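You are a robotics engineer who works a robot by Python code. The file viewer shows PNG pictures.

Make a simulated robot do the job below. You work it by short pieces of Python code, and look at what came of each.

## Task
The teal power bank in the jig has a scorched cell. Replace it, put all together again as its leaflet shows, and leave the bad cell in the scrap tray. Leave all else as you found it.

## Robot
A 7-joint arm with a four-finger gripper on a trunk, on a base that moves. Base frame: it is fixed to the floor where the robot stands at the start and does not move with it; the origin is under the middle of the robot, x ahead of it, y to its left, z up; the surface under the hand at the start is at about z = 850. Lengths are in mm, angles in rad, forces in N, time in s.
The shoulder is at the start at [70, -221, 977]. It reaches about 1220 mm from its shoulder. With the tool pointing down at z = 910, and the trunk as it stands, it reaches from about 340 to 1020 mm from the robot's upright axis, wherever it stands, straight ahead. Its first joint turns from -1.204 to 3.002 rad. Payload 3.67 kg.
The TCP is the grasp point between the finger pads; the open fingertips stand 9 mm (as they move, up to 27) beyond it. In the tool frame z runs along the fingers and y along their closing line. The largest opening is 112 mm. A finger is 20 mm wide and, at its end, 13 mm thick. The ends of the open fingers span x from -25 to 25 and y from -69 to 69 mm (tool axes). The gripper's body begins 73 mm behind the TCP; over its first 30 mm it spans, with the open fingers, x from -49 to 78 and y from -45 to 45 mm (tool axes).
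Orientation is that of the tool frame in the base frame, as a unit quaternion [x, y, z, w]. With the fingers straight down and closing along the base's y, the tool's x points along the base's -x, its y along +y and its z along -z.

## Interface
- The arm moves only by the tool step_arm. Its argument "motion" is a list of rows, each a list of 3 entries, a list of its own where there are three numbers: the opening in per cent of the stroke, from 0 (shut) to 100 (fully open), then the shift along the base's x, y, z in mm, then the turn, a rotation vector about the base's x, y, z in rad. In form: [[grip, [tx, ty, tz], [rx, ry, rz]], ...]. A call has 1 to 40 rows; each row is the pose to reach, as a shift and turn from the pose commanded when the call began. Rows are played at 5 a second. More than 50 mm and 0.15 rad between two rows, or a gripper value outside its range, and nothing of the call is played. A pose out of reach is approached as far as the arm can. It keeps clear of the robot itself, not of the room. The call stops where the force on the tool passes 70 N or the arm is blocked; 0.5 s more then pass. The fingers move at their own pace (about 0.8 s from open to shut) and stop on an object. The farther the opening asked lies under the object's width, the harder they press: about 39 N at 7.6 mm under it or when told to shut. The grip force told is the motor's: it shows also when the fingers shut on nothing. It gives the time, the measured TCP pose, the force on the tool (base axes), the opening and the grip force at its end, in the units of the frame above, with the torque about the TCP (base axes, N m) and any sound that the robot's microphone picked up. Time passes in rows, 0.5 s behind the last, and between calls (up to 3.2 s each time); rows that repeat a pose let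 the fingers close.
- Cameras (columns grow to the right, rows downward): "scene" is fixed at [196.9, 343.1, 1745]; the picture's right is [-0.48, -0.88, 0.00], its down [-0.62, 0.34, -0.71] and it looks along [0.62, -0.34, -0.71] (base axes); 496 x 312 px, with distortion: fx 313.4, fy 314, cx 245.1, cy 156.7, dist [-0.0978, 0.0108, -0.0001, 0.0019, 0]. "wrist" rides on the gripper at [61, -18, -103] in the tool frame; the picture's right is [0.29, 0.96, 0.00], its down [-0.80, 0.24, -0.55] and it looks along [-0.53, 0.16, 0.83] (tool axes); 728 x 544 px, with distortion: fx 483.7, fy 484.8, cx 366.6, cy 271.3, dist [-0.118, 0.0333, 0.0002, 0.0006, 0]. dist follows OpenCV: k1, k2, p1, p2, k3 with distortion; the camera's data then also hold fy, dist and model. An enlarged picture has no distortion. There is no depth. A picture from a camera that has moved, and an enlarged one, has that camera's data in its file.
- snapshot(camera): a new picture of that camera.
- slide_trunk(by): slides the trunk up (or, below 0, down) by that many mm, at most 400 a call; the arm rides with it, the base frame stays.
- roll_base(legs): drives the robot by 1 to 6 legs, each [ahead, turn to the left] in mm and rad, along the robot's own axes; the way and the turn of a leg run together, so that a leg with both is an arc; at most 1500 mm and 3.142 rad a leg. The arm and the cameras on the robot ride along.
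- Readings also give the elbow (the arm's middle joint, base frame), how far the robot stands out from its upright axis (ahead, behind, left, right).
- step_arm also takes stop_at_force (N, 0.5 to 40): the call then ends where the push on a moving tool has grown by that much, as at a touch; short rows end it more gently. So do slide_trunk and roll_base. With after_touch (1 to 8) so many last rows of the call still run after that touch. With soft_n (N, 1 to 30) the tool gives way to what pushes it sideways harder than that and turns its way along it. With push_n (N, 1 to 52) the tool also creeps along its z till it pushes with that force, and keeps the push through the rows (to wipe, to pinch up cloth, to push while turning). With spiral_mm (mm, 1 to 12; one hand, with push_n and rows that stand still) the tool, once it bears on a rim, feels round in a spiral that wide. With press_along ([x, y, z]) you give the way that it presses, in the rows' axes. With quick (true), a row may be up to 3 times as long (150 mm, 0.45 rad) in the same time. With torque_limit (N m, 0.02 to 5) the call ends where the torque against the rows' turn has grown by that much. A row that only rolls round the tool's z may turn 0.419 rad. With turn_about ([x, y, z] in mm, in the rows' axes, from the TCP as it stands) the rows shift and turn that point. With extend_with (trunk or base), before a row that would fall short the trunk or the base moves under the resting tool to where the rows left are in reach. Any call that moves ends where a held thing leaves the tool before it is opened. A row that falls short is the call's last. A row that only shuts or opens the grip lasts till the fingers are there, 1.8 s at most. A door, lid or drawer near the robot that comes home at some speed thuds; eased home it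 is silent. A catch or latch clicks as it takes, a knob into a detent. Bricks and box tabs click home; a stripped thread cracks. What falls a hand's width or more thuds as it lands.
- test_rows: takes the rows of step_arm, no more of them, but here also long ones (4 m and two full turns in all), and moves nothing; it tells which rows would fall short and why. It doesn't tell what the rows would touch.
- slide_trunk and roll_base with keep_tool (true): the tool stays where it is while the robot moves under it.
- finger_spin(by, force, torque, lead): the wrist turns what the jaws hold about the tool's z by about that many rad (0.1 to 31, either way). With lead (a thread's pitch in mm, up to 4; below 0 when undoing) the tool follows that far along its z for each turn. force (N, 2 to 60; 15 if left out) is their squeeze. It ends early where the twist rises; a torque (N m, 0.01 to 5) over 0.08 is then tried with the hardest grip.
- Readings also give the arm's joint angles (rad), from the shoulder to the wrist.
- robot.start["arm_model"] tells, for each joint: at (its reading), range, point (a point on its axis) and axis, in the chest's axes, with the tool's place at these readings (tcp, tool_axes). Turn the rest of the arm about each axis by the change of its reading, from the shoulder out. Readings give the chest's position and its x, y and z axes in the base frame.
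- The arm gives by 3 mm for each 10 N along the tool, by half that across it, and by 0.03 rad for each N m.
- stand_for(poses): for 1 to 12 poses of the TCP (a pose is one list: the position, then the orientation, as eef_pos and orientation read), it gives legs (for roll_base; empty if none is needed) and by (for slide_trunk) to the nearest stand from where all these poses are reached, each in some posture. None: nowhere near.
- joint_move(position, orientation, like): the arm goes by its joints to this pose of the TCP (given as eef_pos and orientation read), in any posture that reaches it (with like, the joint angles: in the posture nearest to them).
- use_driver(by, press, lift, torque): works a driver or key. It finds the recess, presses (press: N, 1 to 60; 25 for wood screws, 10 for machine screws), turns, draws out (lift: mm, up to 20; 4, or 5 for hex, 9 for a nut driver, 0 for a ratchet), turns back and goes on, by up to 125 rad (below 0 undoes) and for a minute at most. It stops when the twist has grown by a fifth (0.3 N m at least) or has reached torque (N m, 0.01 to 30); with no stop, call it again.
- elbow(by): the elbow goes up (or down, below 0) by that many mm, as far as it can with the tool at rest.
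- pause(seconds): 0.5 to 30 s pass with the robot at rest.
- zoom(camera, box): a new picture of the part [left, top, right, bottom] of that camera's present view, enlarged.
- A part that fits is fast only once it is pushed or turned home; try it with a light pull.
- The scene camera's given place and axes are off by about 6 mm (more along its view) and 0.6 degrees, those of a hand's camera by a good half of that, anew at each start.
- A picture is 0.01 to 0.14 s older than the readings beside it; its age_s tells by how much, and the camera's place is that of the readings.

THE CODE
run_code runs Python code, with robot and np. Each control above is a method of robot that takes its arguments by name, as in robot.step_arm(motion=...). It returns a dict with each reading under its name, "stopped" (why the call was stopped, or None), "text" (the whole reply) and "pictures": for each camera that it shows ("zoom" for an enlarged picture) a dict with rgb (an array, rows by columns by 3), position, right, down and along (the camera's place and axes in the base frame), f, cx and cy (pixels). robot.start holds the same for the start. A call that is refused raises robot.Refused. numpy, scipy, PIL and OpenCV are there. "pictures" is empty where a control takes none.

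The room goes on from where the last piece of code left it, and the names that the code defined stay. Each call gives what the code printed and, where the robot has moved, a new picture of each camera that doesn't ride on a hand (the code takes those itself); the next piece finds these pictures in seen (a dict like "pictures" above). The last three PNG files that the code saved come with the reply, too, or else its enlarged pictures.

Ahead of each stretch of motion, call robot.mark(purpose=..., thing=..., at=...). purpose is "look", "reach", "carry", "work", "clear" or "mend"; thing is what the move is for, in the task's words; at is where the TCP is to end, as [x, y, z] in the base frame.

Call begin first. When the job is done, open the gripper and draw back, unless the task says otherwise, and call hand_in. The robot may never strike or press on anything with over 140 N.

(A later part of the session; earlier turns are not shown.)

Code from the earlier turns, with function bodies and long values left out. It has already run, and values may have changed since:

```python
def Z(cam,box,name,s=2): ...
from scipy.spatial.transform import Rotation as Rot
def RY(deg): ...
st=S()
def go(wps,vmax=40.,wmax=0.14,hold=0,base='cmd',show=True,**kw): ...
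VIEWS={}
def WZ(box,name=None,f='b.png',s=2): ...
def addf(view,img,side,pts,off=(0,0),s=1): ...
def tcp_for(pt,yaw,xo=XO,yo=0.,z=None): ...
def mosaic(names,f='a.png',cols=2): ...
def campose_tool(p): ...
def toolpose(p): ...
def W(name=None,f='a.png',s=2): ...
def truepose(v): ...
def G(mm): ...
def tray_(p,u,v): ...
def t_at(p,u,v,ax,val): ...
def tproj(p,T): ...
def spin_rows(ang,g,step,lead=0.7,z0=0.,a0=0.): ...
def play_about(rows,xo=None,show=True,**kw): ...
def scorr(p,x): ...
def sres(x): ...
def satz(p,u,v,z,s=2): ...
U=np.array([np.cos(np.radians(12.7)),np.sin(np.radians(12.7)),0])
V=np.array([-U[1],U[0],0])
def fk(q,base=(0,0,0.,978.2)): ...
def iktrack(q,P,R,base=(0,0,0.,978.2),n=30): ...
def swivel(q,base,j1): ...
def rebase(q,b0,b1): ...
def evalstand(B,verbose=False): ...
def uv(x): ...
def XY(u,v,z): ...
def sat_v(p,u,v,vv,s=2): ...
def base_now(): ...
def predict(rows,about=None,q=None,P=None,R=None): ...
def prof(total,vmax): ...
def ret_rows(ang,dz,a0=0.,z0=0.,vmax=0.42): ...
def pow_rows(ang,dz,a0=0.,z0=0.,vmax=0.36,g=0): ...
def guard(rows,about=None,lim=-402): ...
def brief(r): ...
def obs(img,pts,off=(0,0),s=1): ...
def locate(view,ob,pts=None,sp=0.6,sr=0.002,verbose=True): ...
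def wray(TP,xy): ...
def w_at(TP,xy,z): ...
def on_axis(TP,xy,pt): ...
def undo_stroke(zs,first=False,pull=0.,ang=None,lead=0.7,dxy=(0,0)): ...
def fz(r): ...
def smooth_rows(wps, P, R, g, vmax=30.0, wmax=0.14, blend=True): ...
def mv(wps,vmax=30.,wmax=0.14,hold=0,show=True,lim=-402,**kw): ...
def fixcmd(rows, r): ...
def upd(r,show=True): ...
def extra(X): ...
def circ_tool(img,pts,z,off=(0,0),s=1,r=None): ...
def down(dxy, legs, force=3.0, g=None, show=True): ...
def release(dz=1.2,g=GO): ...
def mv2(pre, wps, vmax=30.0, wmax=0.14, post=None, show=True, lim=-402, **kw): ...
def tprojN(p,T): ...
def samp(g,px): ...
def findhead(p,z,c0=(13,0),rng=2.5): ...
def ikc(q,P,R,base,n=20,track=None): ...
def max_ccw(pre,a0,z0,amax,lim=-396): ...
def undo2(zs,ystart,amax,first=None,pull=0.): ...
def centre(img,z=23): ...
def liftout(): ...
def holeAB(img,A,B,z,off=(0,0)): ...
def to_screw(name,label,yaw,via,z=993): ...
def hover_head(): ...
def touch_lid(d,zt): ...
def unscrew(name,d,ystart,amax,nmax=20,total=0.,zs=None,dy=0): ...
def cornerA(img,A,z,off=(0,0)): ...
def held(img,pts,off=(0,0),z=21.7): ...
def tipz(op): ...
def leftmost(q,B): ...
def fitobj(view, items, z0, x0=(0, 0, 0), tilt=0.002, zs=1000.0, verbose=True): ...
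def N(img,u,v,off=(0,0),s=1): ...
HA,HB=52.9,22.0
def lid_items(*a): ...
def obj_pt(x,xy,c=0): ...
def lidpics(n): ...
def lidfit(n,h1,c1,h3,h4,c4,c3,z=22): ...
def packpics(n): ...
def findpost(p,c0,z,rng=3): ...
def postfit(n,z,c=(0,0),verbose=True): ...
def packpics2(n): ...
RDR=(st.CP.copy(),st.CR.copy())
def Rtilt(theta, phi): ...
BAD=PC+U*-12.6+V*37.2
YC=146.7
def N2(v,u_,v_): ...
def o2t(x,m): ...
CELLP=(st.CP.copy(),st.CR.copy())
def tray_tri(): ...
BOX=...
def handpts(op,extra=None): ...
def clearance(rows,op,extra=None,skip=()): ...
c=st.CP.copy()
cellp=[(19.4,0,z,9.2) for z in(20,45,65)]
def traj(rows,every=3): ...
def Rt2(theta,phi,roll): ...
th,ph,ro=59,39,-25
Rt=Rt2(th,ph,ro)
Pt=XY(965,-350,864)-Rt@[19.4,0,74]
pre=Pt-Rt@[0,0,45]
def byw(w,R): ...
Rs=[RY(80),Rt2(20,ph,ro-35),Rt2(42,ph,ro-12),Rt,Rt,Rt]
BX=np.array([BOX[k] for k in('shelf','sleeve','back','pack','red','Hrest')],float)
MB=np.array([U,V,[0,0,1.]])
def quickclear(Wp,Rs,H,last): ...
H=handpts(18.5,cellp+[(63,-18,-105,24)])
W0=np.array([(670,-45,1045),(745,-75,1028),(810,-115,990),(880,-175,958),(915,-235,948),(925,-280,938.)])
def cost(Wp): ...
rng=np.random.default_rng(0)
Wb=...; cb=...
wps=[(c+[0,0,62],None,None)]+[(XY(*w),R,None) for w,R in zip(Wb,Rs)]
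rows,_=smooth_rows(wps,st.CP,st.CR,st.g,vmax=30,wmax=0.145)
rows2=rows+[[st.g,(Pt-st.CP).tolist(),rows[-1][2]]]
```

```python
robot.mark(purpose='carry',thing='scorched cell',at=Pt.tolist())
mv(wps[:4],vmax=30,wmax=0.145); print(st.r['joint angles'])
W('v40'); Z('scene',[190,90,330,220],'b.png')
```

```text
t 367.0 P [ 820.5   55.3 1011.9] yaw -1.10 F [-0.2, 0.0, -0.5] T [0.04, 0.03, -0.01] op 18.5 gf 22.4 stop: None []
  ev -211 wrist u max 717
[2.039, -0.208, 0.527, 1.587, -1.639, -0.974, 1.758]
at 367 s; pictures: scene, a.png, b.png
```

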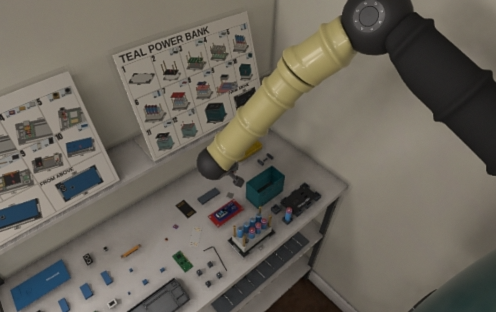

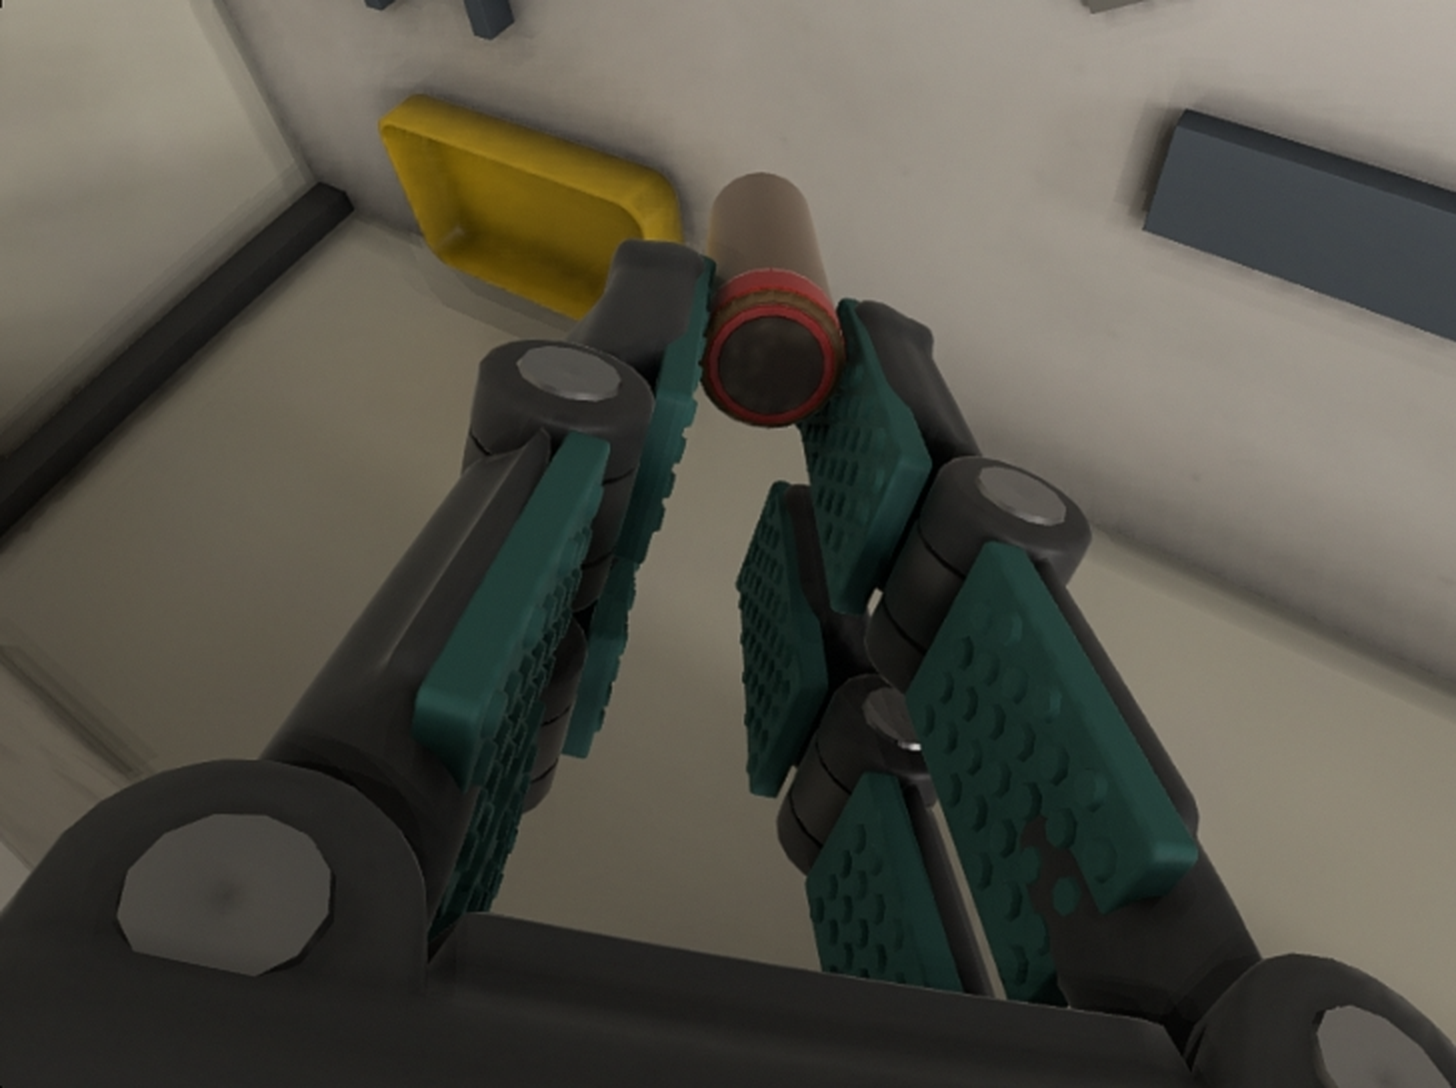

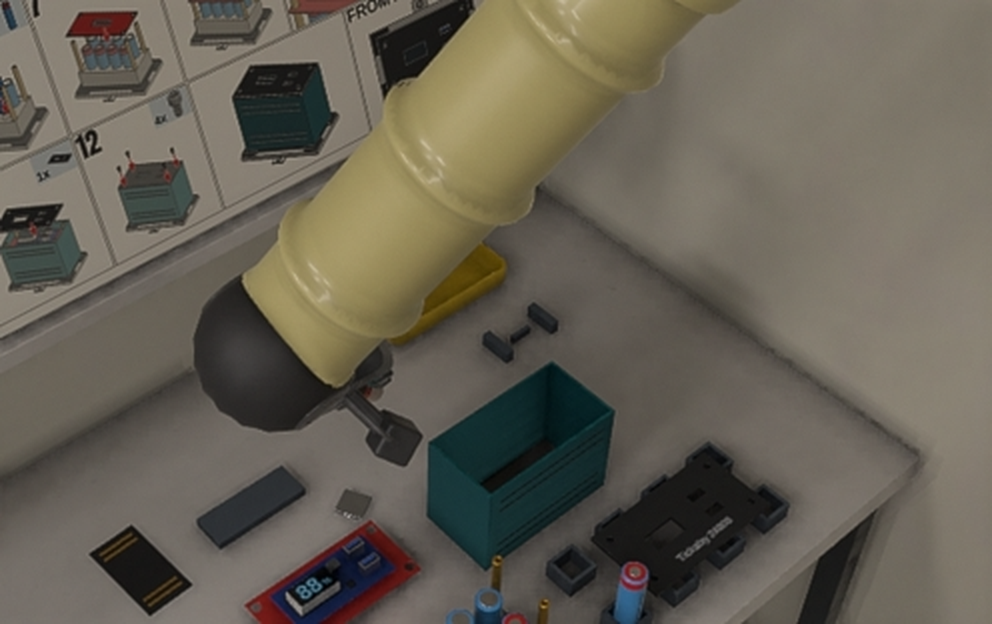

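```python
TP=toolpose(VIEWS['v40'])
for z in(866,870,874): print(z,[uv(w_at(TP,N2('v40',*q),z))[:2] for q in((382,122),(500,160),(625,203),(440,262),(530,298),(404,195))])
print('front foot',[uv(w_at(TP,N2('v40',*q),850))[:2] for q in((420,97),(540,133),(650,168))],'post',uv(w_at(TP,N2('v40',345,195),850)),'p2',uv(w_at(TP,N2('v40',1145,230),857.5)))
o,d=wray(TP,N2('v40',80,715)); print('shelf underside at wall',uv(o+d*(-497-o@V)/(d@V)))
print(clearance(smooth_rows(wps[4:]+[(Pt,None,None)],st.CP,st.CR,st.g)[0],18.5,cellp))
```

```text
866 [array([ 922.3, -393.9]), array([ 921. , -330.7]), array([ 920.5, -273.5]), array([ 996. , -395.3]), array([ 994.5, -340.8]), array([ 960.2, -400.5])]
870 [array([ 917.9, -387.5]), array([ 916.6, -325.6]), array([ 916.2, -269.7]), array([ 990.1, -388.9]), array([ 988.7, -335.5]), array([ 955., -394.])]
874 [array([ 913.6, -381.2]), array([ 912.3, -320.5]), array([ 911.8, -265.8]), array([ 984.2, -382.5]), array([ 982.9, -330.3]), array([ 949.9, -387.5])]
front foot [array([ 919.3, -386.6]), array([ 918. , -323.8]), array([ 917.4, -273.9])] post [ 997.6 -477.3  850. ] p2 [ 873.8 -110.5  857.5]
shelf underside at wall [1133.4 -497.  1118.3]
{'shelf': (25, 3), 'leaflet': (40, 7), 'sleeve': (19, 8), 'wall': (144, 9), 'back': (23, 9), 'table': (9, 9), 'pack': (77, 3), 'Hrest': (53, 9), 'red': (61, 4), 'spare': (154, 1)} q [ 1.73 -0.11  0.37  1.21 -2.01 -1.02  1.97]
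None
at 367 s; pictures: none, as the robot has not moved
```

```python
Pt=XY(967,-350,864)-Rt@[19.4,0,74]
mv(wps[4:]+[(Pt+[0,0,5],None,None)],vmax=22,wmax=0.12)
r=down(np.zeros(3),[(9,1.0)],force=1.6); print(uv(st.CP))
W('v41'); Z('scene',[205,110,305,190],'b.png')
```

```text
t 369.9 P [983.5 -87.4 920.8] yaw -13.58 F [-0.7, -0.5, -0.4] T [0.03, 0.01, -0.01] op 18.5 gf 23.1 stop: None []
  ev -270 wrist u max 819
t 372.2 P [983.5 -89.1 914.9] yaw -13.58 F [0.7, -0.3, -1.1] T [0.03, -0.01, 0.0] op 18.5 gf 22.8 stop: stopped in row 9: the force on the tool changed by as much as was asked; the commanded pose now lies on the row's line, as far along as the tool got []
  went down 6.95
[ 939.2 -302.6  915.2]
at 372 s; pictures: scene, a.png, b.png
```

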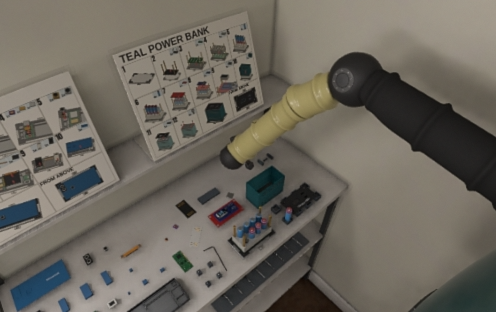

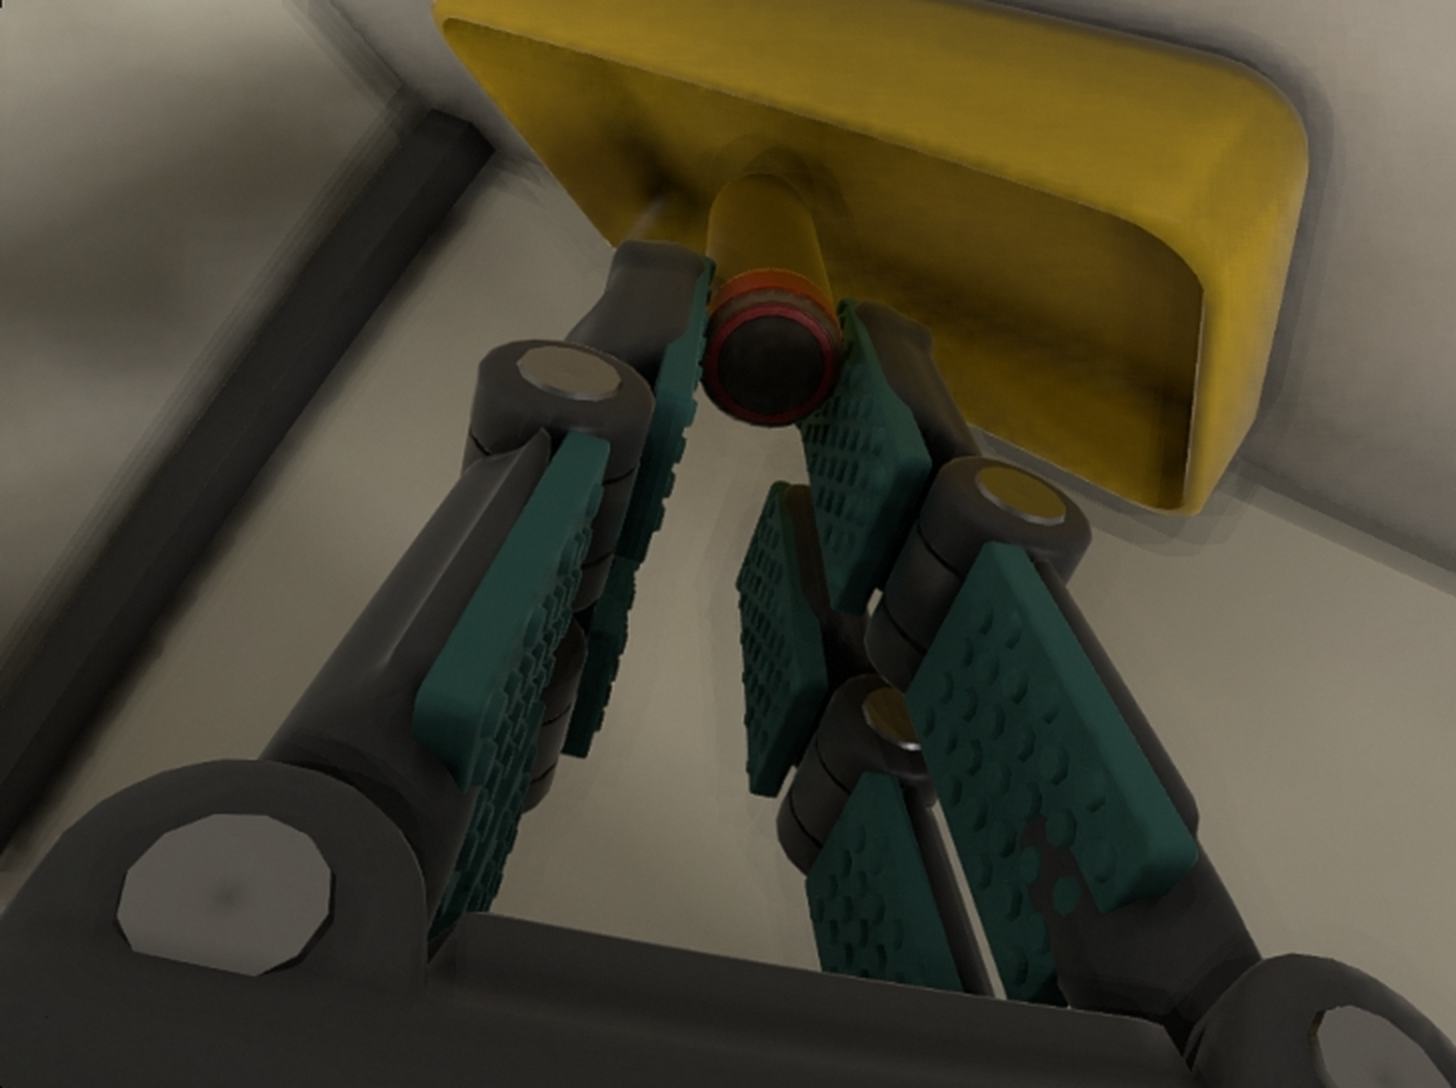

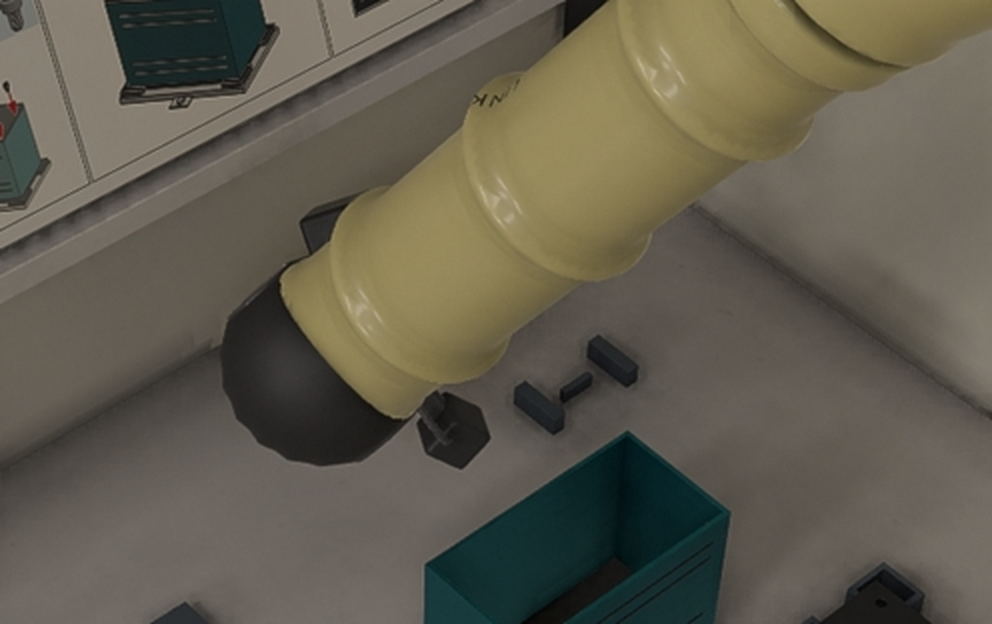

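```python
robot.mark(purpose='clear',thing='scorched cell',at=XY(*Wb[4]).tolist())
mv2([[G(22),[0,0,0],[0,0,0]],[G(30),[0,0,0],[0,0,0]],[G(30),[0,0,0],[0,0,0]]],[(st.CP+[0,0,8],None,None),(XY(*Wb[5]),None,None),(XY(*Wb[4]),None,None)],vmax=22)
W('v42',s=1)
```

```text
t 375.2 P [939.  -21.  951.9] yaw -13.45 F [-0.6, 0.3, 0.4] T [-0.01, -0.03, 0.0] op 30.2 gf 0.0 stop: None []
  ev -233 wrist u max 821
at 375 s; pictures: scene, a.png
```

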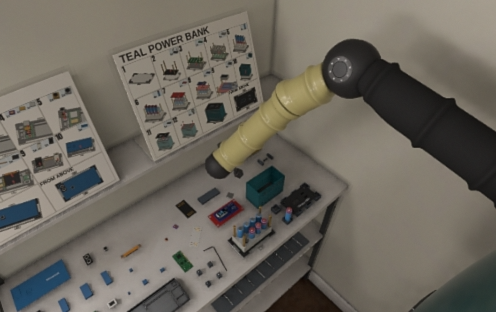

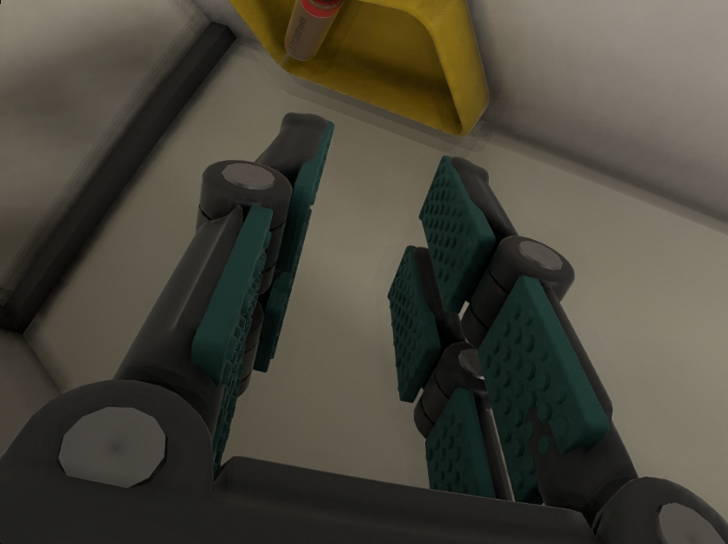

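```python
SP=XY(604.7,-209,915); YS=12.7
tg=tcp_for(SP,YS,19.4,z=965)
wps=[(XY(*Wb[3]),Rs[3],None),(XY(*Wb[2]),Rs[2],G(28)),(XY(735,-140,1020),Rt2(18,ph,-45),None),(XY(655,-195,1000),RY(YS),G(27)),(tg,RY(YS),G(27))]
rows,_=smooth_rows(wps,st.CP,st.CR,st.g); clearance(rows,30); print(robot.test_rows(motion=rows)['text'],predict(rows))
q=predict(rows)['q']; B=base_now()
q=ikc(q,tcp_for(SP,YS,19.4,z=925),RY(YS),B); print(int(fk(q,B)[2][3]@V)); q=ikc(q,tcp_for(SP,YS,19.4,z=1035),RY(YS),B); print(int(fk(q,B)[2][3]@V))
for P,y in((XY(615,-100,1035),50),(tcp_for(BAD,YC,19.4,z=1030),YC),(tcp_for(BAD,YC,19.4,z=937),YC)):
    q=ikc(q,P,RY(y),B); print(int(fk(q,B)[2][3]@V))
```

```text
{'shelf': (27, 1), 'leaflet': (42, 2), 'sleeve': (19, 0), 'wall': (-62, 12), 'back': (54, 0), 'table': (63, 0), 'pack': (29, 10), 'Hrest': (94, 0), 'red': (61, 0), 'spare': (21, 14)} q [ 1.92  0.43  0.76  1.93 -1.45 -0.85  1.11]
every row is in reach {'q': array([ 1.92263798,  0.42636349,  0.75920326,  1.93266258, -1.4491723 ,
       -0.85455559,  1.10821543]), 'ev': -520.6295613338697, 'wu': 784.3339365622866, 'wv': -210.49241256060992, 'e': array([ 533.97465331, -413.35005827, 1498.84177787])}
-511
-531
-464
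-427
-410
at 375 s; pictures: scene
```

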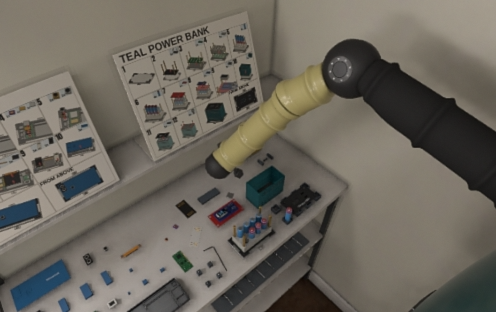

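```python
for YS in(-60,-77.3,-90):
    tg=tcp_for(SP,YS,19.4,z=965)
    wps=[(XY(*Wb[3]),Rs[3],None),(XY(*Wb[2]),Rs[2],G(28)),(XY(735,-140,1020),Rt2(18,ph,-5),None),(XY(650,-200,1000),RY(YS+8),G(27)),(tg,RY(YS),G(27))]
    rows,_=smooth_rows(wps,st.CP,st.CR,st.g); clearance(rows,30); pr=predict(rows); print(YS,len(rows),robot.test_rows(motion=rows)['text'],int(pr['ev']))
    for lm in(0,1):
        q=leftmost(pr['q'],B) if lm else pr['q']; out=[int(fk(q,B)[2][3][2])]
        for P,y in((tcp_for(SP,YS,19.4,z=925),YS),(tcp_for(SP,YS,19.4,z=1035),YS),(XY(615,-100,1035),-20),(XY(615,-45,1035),70),(tcp_for(BAD,YC,19.4,z=1030),YC),(tcp_for(BAD,YC,19.4,z=937),YC)):
            q=ikc(q,P,RY(y),B,n=8); out.append(int(fk(q,B)[2][3]@V))
        print(out)
```

```text
{'shelf': (27, 1), 'leaflet': (42, 2), 'sleeve': (19, 0), 'wall': (-62, 13), 'back': (54, 0), 'table': (64, 0), 'pack': (33, 13), 'Hrest': (94, 0), 'red': (61, 0), 'spare': (21, 16)} q [ 1.94  0.46  0.74  1.97 -1.48 -0.84  2.38]
-60 17 every row is in reach -536
[1502, -527, -546, -464, -443, -438, -422]
[1642, -240, -246, -227, -314, -368, -343]
{'shelf': (27, 1), 'leaflet': (42, 2), 'sleeve': (19, 0), 'wall': (-62, 15), 'back': (54, 0), 'table': (63, 0), 'pack': (36, 13), 'Hrest': (94, 0), 'red': (61, 0), 'spare': (21, 18)} q [ 1.95  0.46  0.72  1.98 -1.48 -0.82  2.69]
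-77.3 19 every row is in reach -533
[1509, -524, -543, -466, -444, -439, -423]
[1644, -240, -246, -227, -314, -368, -343]
{'shelf': (27, 1), 'leaflet': (43, 0), 'sleeve': (19, 0), 'wall': (-62, 16), 'back': (54, 0), 'table': (64, 0), 'pack': (35, 13), 'Hrest': (94, 0), 'red': (61, 0), 'spare': (21, 19)} q [ 2.13  0.19  0.43  1.99 -1.19 -0.49  2.8 ]
-90 20 every row is in reach -517
[1602, -378, -421, -403, -413, -421, -402]
[1645, -241, -250, -242, -327, -375, -350]
at 375 s; pictures: scene
```

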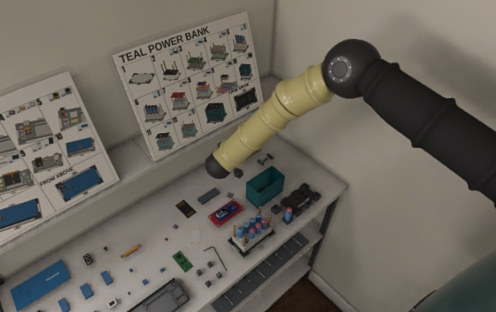

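```python
wps1=[(XY(*Wb[3]),Rs[3],None),(XY(*Wb[2]),Rs[2],G(28)),(XY(735,-95,1025),Rt2(15,ph,-50),None)]
rows,_=smooth_rows(wps1,st.CP,st.CR,st.g); clearance(rows,30); pr=predict(rows); print(len(rows),robot.test_rows(motion=rows)['text'],int(pr['ev']),pr['e'].round(0))
ql=leftmost(pr['q'],B); print(ql.round(2),fk(ql,B)[2][3].round(0),int(fk(ql,B)[2][3]@V))
for YS in(-60,-77.3):
    q=ql.copy(); out=[]
    for P,y in((XY(650,-190,1000),YS+15),(tcp_for(SP,YS,19.4,z=965),YS),(tcp_for(SP,YS,19.4,z=925),YS),(tcp_for(SP,YS,19.4,z=1030),YS),(XY(615,-100,1035),-40),(XY(615,-45,1035),70),(tcp_for(BAD,YC,19.4,z=1030),YC),(tcp_for(BAD,YC,19.4,z=937),YC)):
        q=ikc(q,P,RY(y),B,n=8); out.append(int(fk(q,B)[2][3]@V))
    print(YS,out)
```

```text
{'shelf': (27, 1), 'leaflet': (43, 0), 'sleeve': (19, 0), 'wall': (65, 9), 'back': (54, 0), 'table': (64, 0), 'pack': (62, 9), 'Hrest': (94, 0), 'red': (61, 0), 'spare': (145, 9)} q [ 1.96  0.11  0.83  1.71 -1.46 -1.    1.27]
10 every row is in reach -370 [ 560. -253. 1534.]
[ 2.18 -0.16  0.5   1.71 -1.04 -0.65  1.11] [ 508. -121. 1622.] -229
-60 [-319, -305, -294, -325, -259, -360, -392, -370]
-77.3 [-298, -287, -278, -304, -262, -362, -393, -371]
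at 375 s; pictures: scene
```

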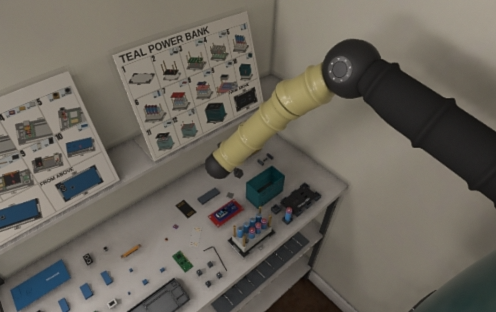

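```python
YS=-60; tg=tcp_for(SP,YS,19.4,z=963)
robot.mark(purpose='reach',thing='spare cell',at=[float(tg[0]),float(tg[1]),925])
mv(wps1)
q=np.array(st.r['joint angles']); B=base_now(); by=fk(leftmost(q,B),B)[2][3][2]-fk(q,B)[2][3][2]+8
r=robot.elbow(by=float(by)); upd(r); print(by,r['joint angles'],int(np.array(r['elbow'])@V))
mv([(XY(650,-190,1000),RY(YS+15),G(27)),(tg+[0,0,15],RY(YS),None),(tg,None,None)])
W('v43',None); WZ([290,70,490,220],'v43a',None); mosaic(['v43','v43a']); Z('scene',[215,125,275,175],'b.png',1)
```

```text
t 377.7 P [ 737.6   69.8 1025.6] yaw 11.81 F [-0.8, -0.3, 0.0] T [-0.02, 0.01, -0.04] op 28.0 gf 0.0 stop: None []
  ev -353 wrist u max 783
t 379.1 P [ 737.9   67.7 1025.5] yaw 11.81 F [-0.4, -0.2, -1.0] T [0.01, 0.01, 0.03] op 28.0 gf 0.0 stop: None []
82.4624987331706 [2.189, -0.18, 0.487, 1.707, -1.012, -0.628, 1.086] -218
t 381.8 P [645.6 -86.7 962.3] yaw -60.00 F [-0.8, 0.3, -0.1] T [-0.03, -0.04, 0.05] op 28.0 gf 0.1 stop: None []
  ev -295 wrist u max 698
at 382 s; pictures: scene, a.png, b.png
```

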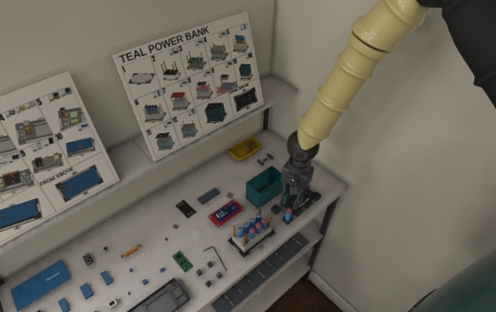

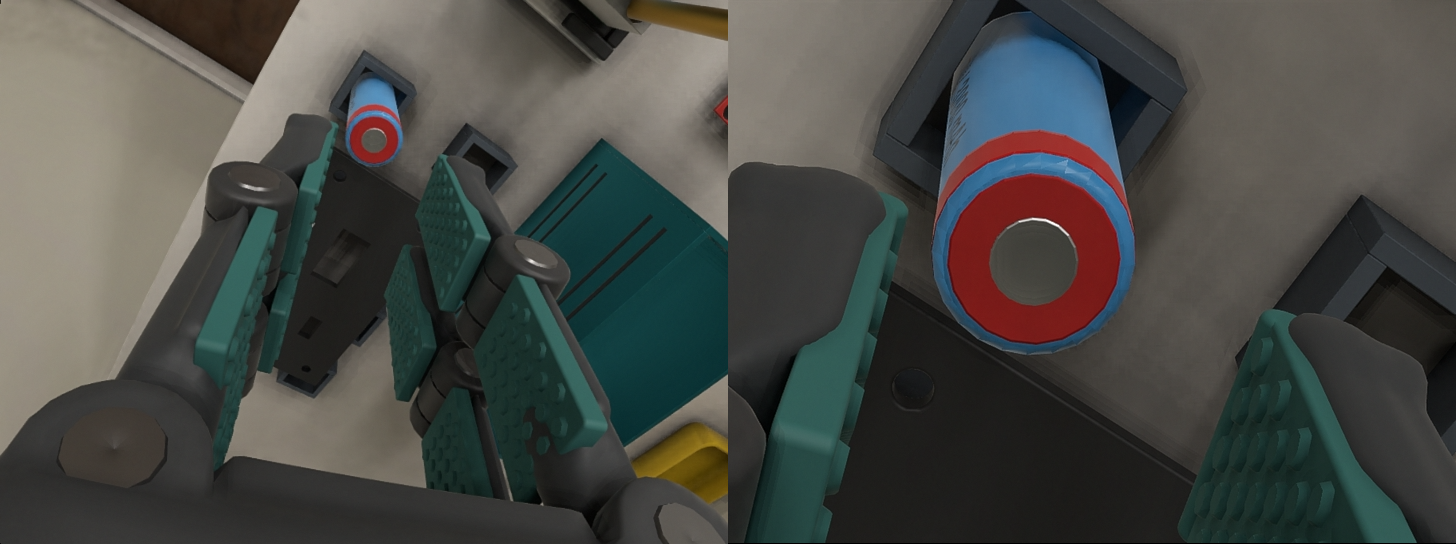

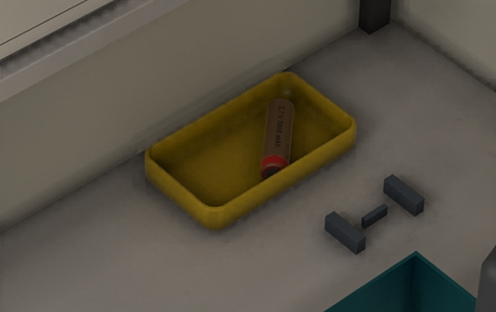

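```python
zt=np.mean([st.P[2],campose_tool(VIEWS['v43'])[0][2],st.CP[2]+0.3])-914.6
ct=t_at(VIEWS['v43a'],1033-728,258,2,zt); print(ct, np.linalg.norm(t_at(VIEWS['v43a'],933-728,252,2,zt+1)-t_at(VIEWS['v43a'],1135-728,252,2,zt+1)))
d=st.CR@(ct-[19.4,0,9.4])
mv([(st.CP+d*[1,1,0.4],None,G(26)),(st.CP+d,None,G(24))],vmax=14)
W('v44',None); WZ([290,100,490,250],'v44a','a.png',1)
```

```text
[16.6042132  -1.61818466 48.10488049] 18.238915582942212
t 382.9 P [646.2 -89.6 924.6] yaw -60.16 F [-0.5, -0.2, 0.6] T [0.0, -0.02, -0.01] op 24.0 gf 0.2 stop: None []
  ev -287 wrist u max 610
at 383 s; pictures: scene, a.png
```

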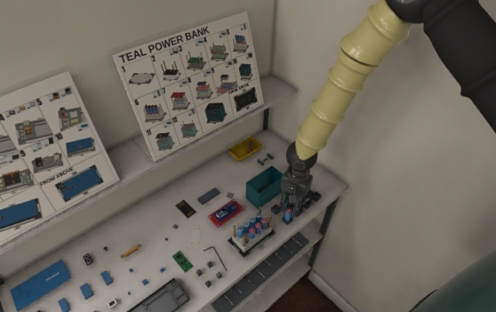

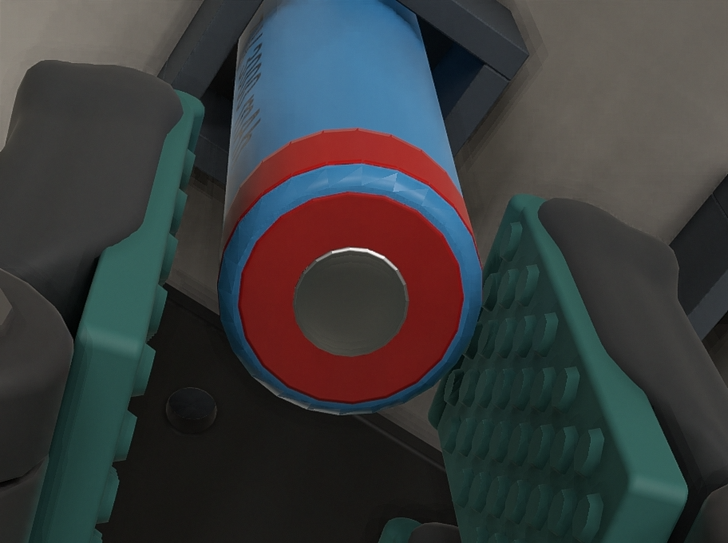

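```python
ct=t_at(VIEWS['v44a'],351,297,2,9.6); print(ct)
go([(st.CP+st.CR@[0,ct[1]*0.8,0],None,G(21)),(None,None,G(12))],hold=2)
robot.mark(purpose='carry',thing='spare cell',at=CELLP[0].tolist())
c=st.CP.copy(); top=CELLP[0]+[0,0,97]
wps=[(c+[0,0,25],None,None),(c+[0,0,90]+V*10,None,None),(XY(612,-120,1036),RY(-35),None),(XY(615,-50,1036),RY(60),None),(top,CELLP[1],None),(CELLP[0]+[0,0,74],None,None)]
mv(wps,vmax=28,wmax=0.22,quick=True)
W('v45'); WZ([290,40,490,250],'v45a',None); WZ([220,20,360,125],'v45b',None); WZ([620,0,728,81],'v45c',None); mosaic(['v45a','v45b','v45c'],'b.png')
```

```text
[19.38684765  0.38035431  9.6       ]
t 384.3 P [646.  -89.6 925.1] yaw -60.16 F [0.9, 0.0, 0.2] T [0.0, -0.04, -0.03] op 18.4 gf 22.9 stop: None ['mean force: [0.18, -0.3, 0.32]']
t 389.6 P [ 600.3  109.1 1010. ] yaw 146.39 F [-0.2, -1.0, 0.3] T [0.01, 0.02, 0.01] op 18.4 gf 23.2 stop: None []
  ev -382 wrist u max 613
at 390 s; pictures: scene, a.png, b.png
```

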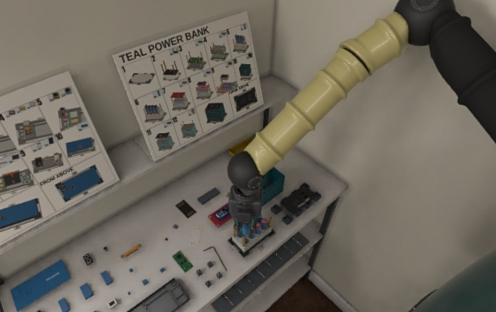

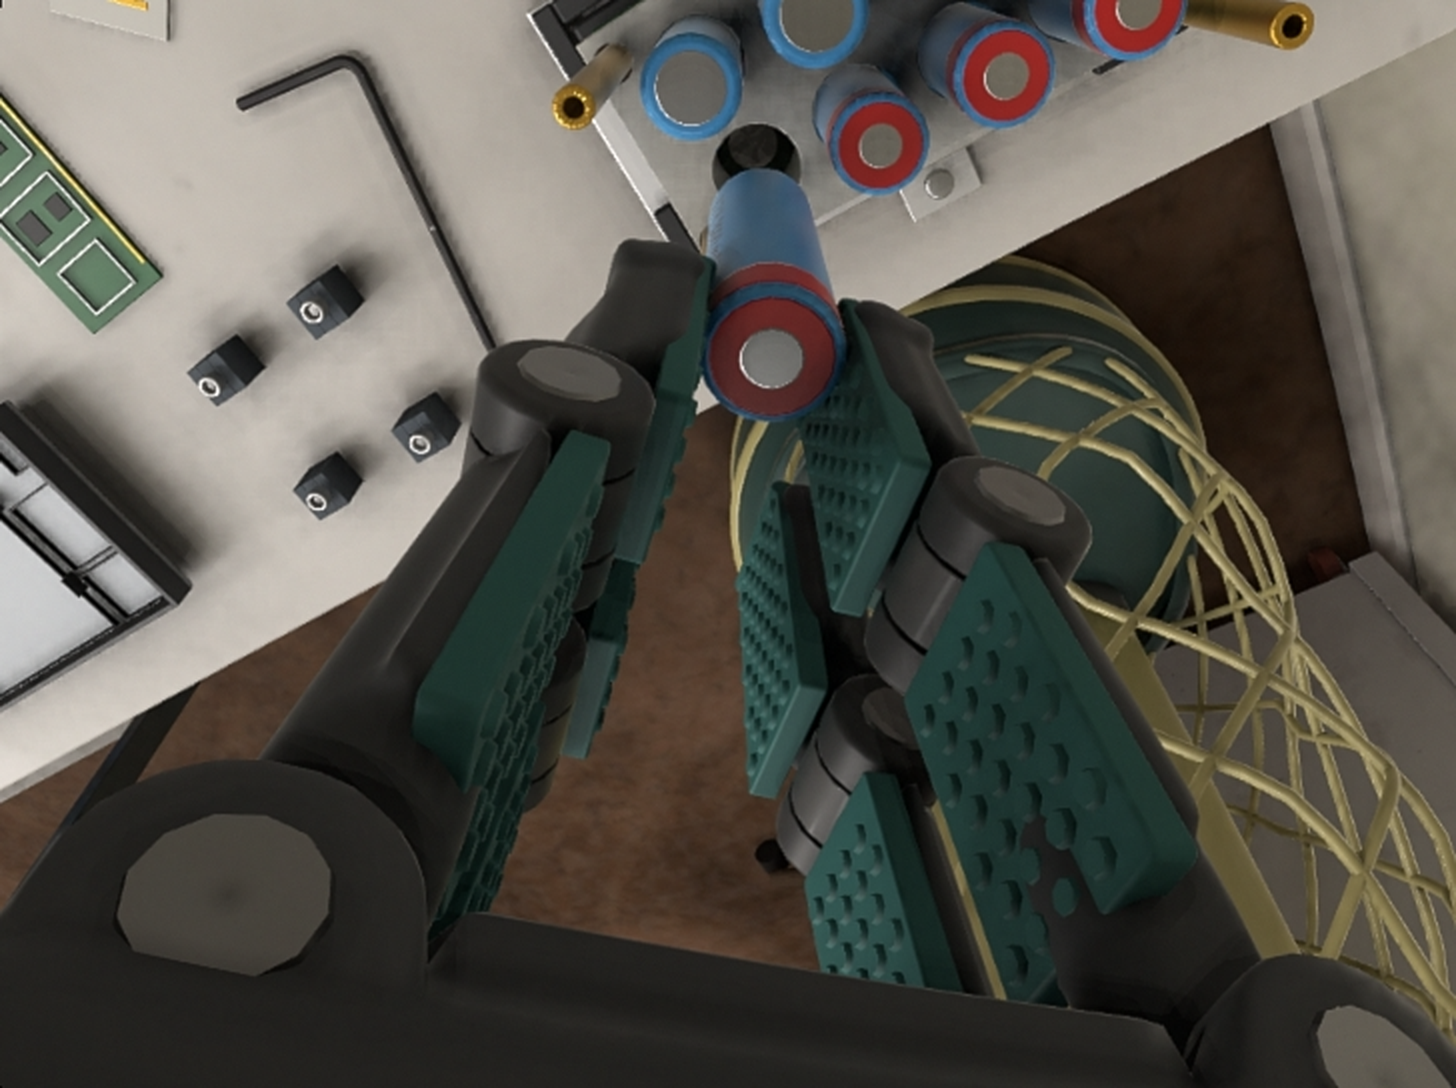

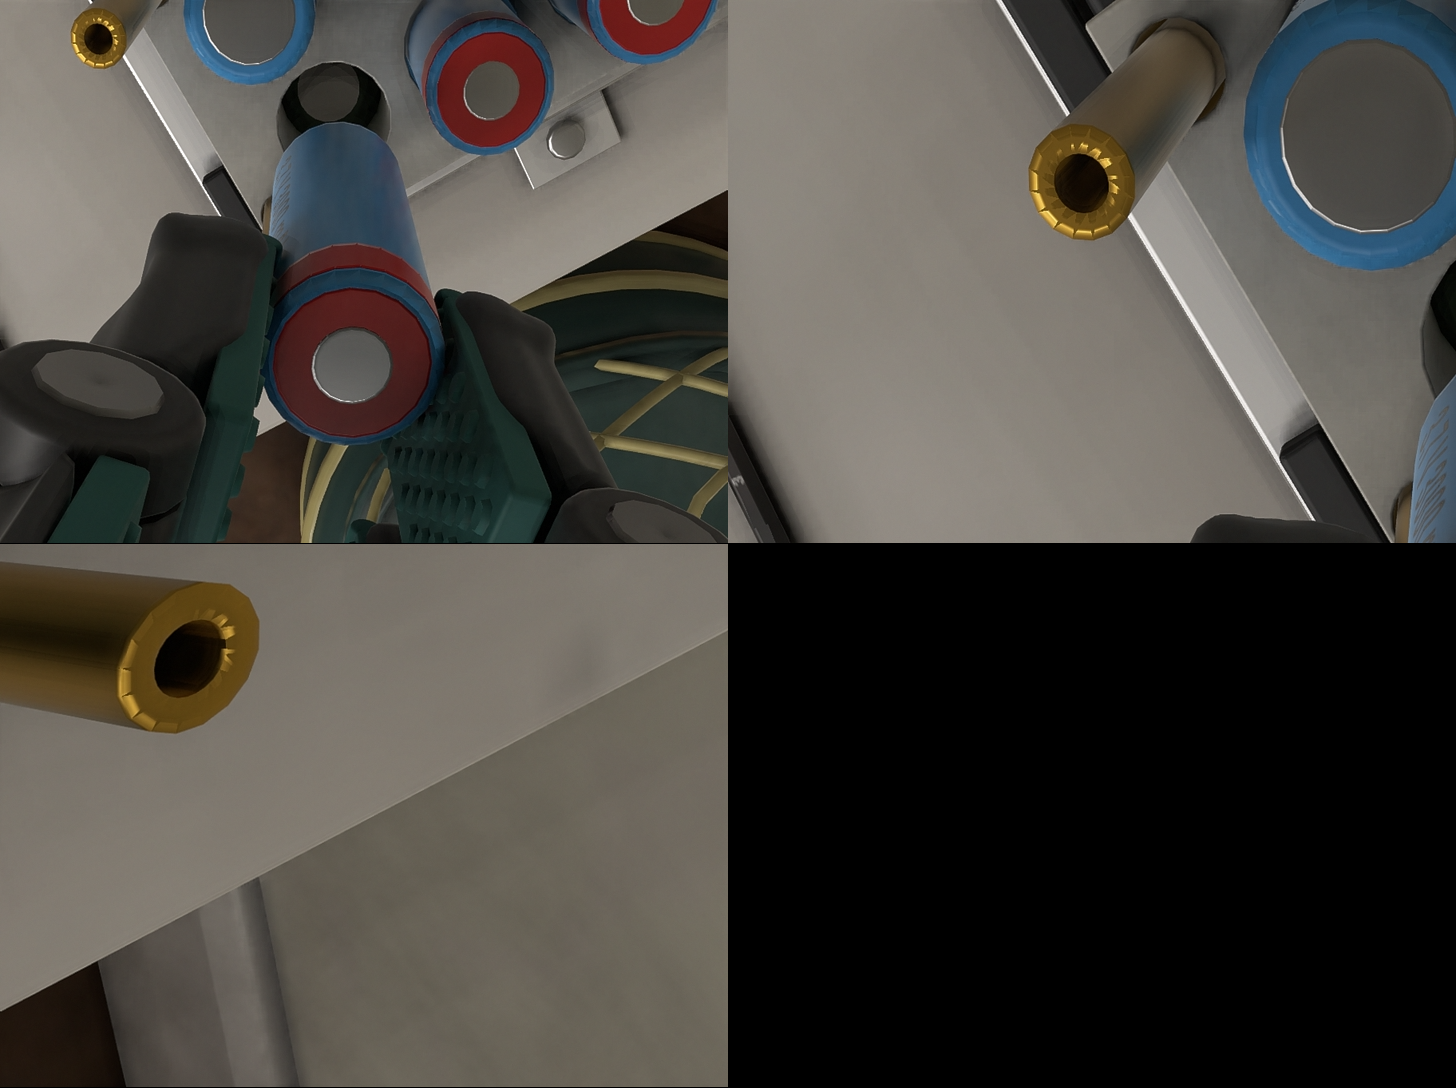

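```python
it=[((HA,HB,0),N('v45b',1081,182,(728,0))),((-HA,-HB,0),N('v45c',189,657,(0,544))),((12.48,-12.35,20.2),N('v45a',490,88))]
xp=fitobj('v45',it,62,x0=(54,17,np.radians(223.9)))
print('pocket by frame',o2t(xp,(37.27,-12.5,56.2)).round(2))
rim=[(277,125),(283,95),(303,71),(333,61),(362,71),(383,95),(390,122)]
print('rim',circ_tool('v45a',rim,xp[2]+56.2))
low=[(283,153),(300,133),(320,124),(340,122),(365,128),(385,143),(397,160)]
print('low',circ_tool('v45a',low,73.5),'top',t_at(VIEWS['v45a'],352,365,2,9.6), 'bad top',t_at(VIEWS['v39a'],1073-728,302,2,9.2))
print(toolpose(VIEWS['v45'])[1][:2,2])
```

```text
obj in tool [54.81 17.34 62.03] turn about tool z 223.78 deg tilt [0.0003 0.0026] res [ 0.5 -0.6  0.1 -0.5 -0.7  1.4]
pocket by frame [ 19.4    0.56 118.32]
rim (array([19.54,  0.44,  9.76]), array([-0.04, -0.03,  0.05,  0.14, -0.14, -0.12,  0.14]))
low (array([19.73,  0.06,  9.27]), array([-0.08,  0.12,  0.03, -0.04, -0.04, -0.05,  0.06])) top [19.74646365  0.06523448  9.6       ] bad top [19.07606369  0.05205186  9.2       ]
[-0.00114502  0.00071277]
at 390 s; pictures: none, as the robot has not moved
```

```python
d=st.CR@np.array([-0.2,0.4,0])+[0,0,-40]
mv([(st.CP+d,None,None)],vmax=12)
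W('v46',None); WZ([320,60,440,150],'v46a',None); WZ([240,20,560,260],'v46b',None); mosaic(['v46a','v46b'])
```

```text
t 390.9 P [600.3 109.  969.5] yaw 146.39 F [-0.1, 0.0, -1.3] T [0.04, 0.01, -0.01] op 18.4 gf 23.1 stop: None []
  ev -373 wrist u max 610
at 391 s; pictures: scene, a.png
```

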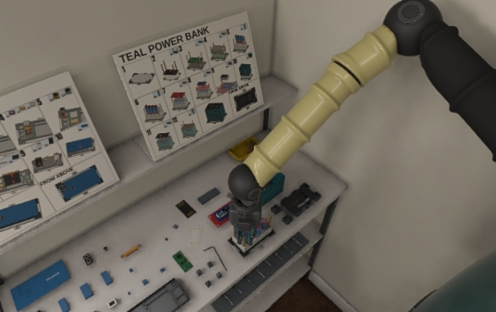

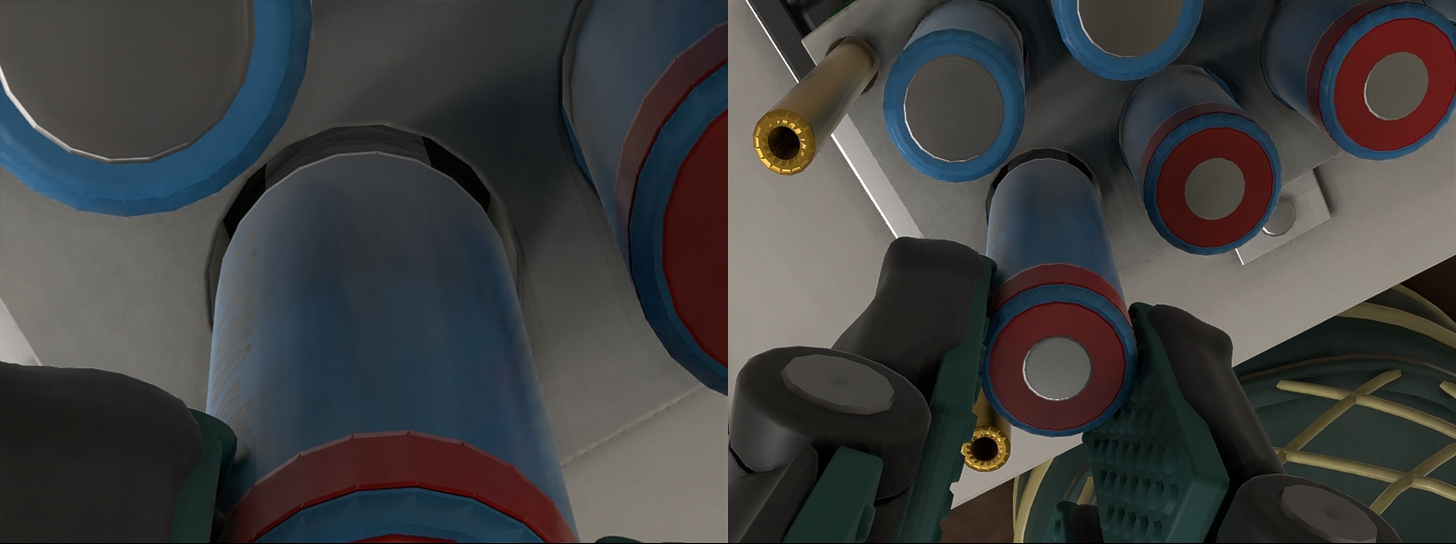

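```python
a=circ_tool('v46a',[(206,270),(222,213),(262,163),(305,136),(360,123),(420,132),(470,163),(505,212),(522,270)],78.2); b=circ_tool('v46a',[(232,240),(262,196),(300,166),(345,153),(385,153),(430,166),(468,193),(500,235)],73.5); print(a,b)
dd=np.clip(a[0][:2]-b[0][:2],-0.6,0.6); d=st.CR@np.r_[dd,0]
robot.mark(purpose='work',thing='spare cell',at=CELLP[0].tolist())
r=down(d,[(3,1.5),(8,1.5),(30,4),(37,1.0)],force=5)
print(st.CP,CELLP[0]); W('v47',None); WZ([290,100,490,250],'v47a',None); WZ([250,0,600,200],'v47b',None); mosaic(['v47a','v47b'])
```

```text
(array([19.66,  0.24, 10.  ]), array([-0.01,  0.04, -0.03, -0.03,  0.01,  0.04,  0.02, -0.06,  0.02])) (array([19.86,  0.18,  9.14]), array([-0.04, -0.01,  0.1 ,  0.01, -0.03, -0.03, -0.05,  0.05]))
t 395.0 P [598.9 109.8 937. ] yaw 146.39 F [0.5, -0.2, 1.4] T [0.01, -0.01, 0.01] op 18.4 gf 23.3 stop: stopped in row 18: the force on the tool changed by as much as was asked; the commanded pose now lies on the row's line, as far along as the tool got []
  went down 33.16
[597.95811606 108.66442177 936.84499008] [598.54498951 108.82928403 936.        ]
at 395 s; pictures: scene, a.png
```

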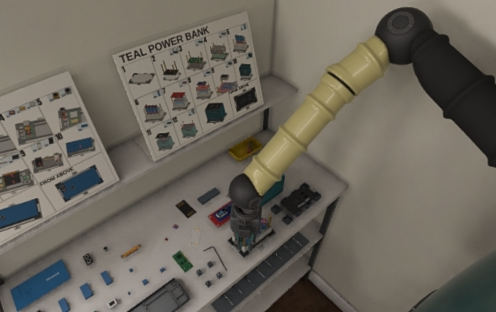

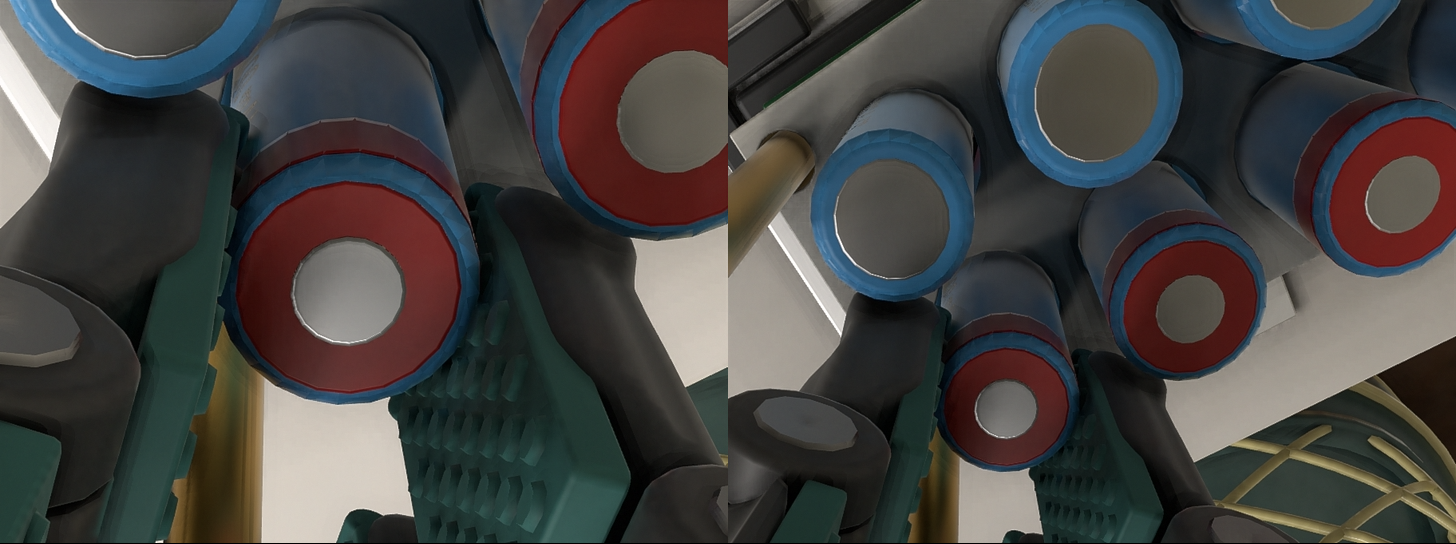

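```python
c=st.CP.copy()
robot.mark(purpose='clear',thing='spare cell',at=(c+[0,0,48]).tolist())
mv2([[G(24),[0,0,0],[0,0,0]]]*2,[(c+[0,0,48],None,G(24))],vmax=18,show=False); W('v48',None); WZ([230,0,728,250],'v48a',None)
tg=RDR[0]+[0,0,26]
robot.mark(purpose='reach',thing='red board with blue board and display',at=RDR[0].tolist())
mv([(XY(690,-48,992),RY(50),G(40)),(XY(750,-68,970),RY(-55),G(65)),(tg+[0,0,20],RDR[1],G(68)),(tg,None,G(68))],vmax=30,wmax=0.25,quick=True)
packpics('v49'); mosaic(['v49a','v49b','v48a']); Z('scene',[228,212,278,252],'b.png',1)
```

```text
t 401.1 P [756.7  96.9 905.3] yaw -77.50 F [-1.1, 0.2, -0.3] T [-0.03, -0.01, 0.02] op 67.4 gf 0.0 stop: None []
  ev -202 wrist u max 759
at 401 s; pictures: scene, a.png, b.png
```

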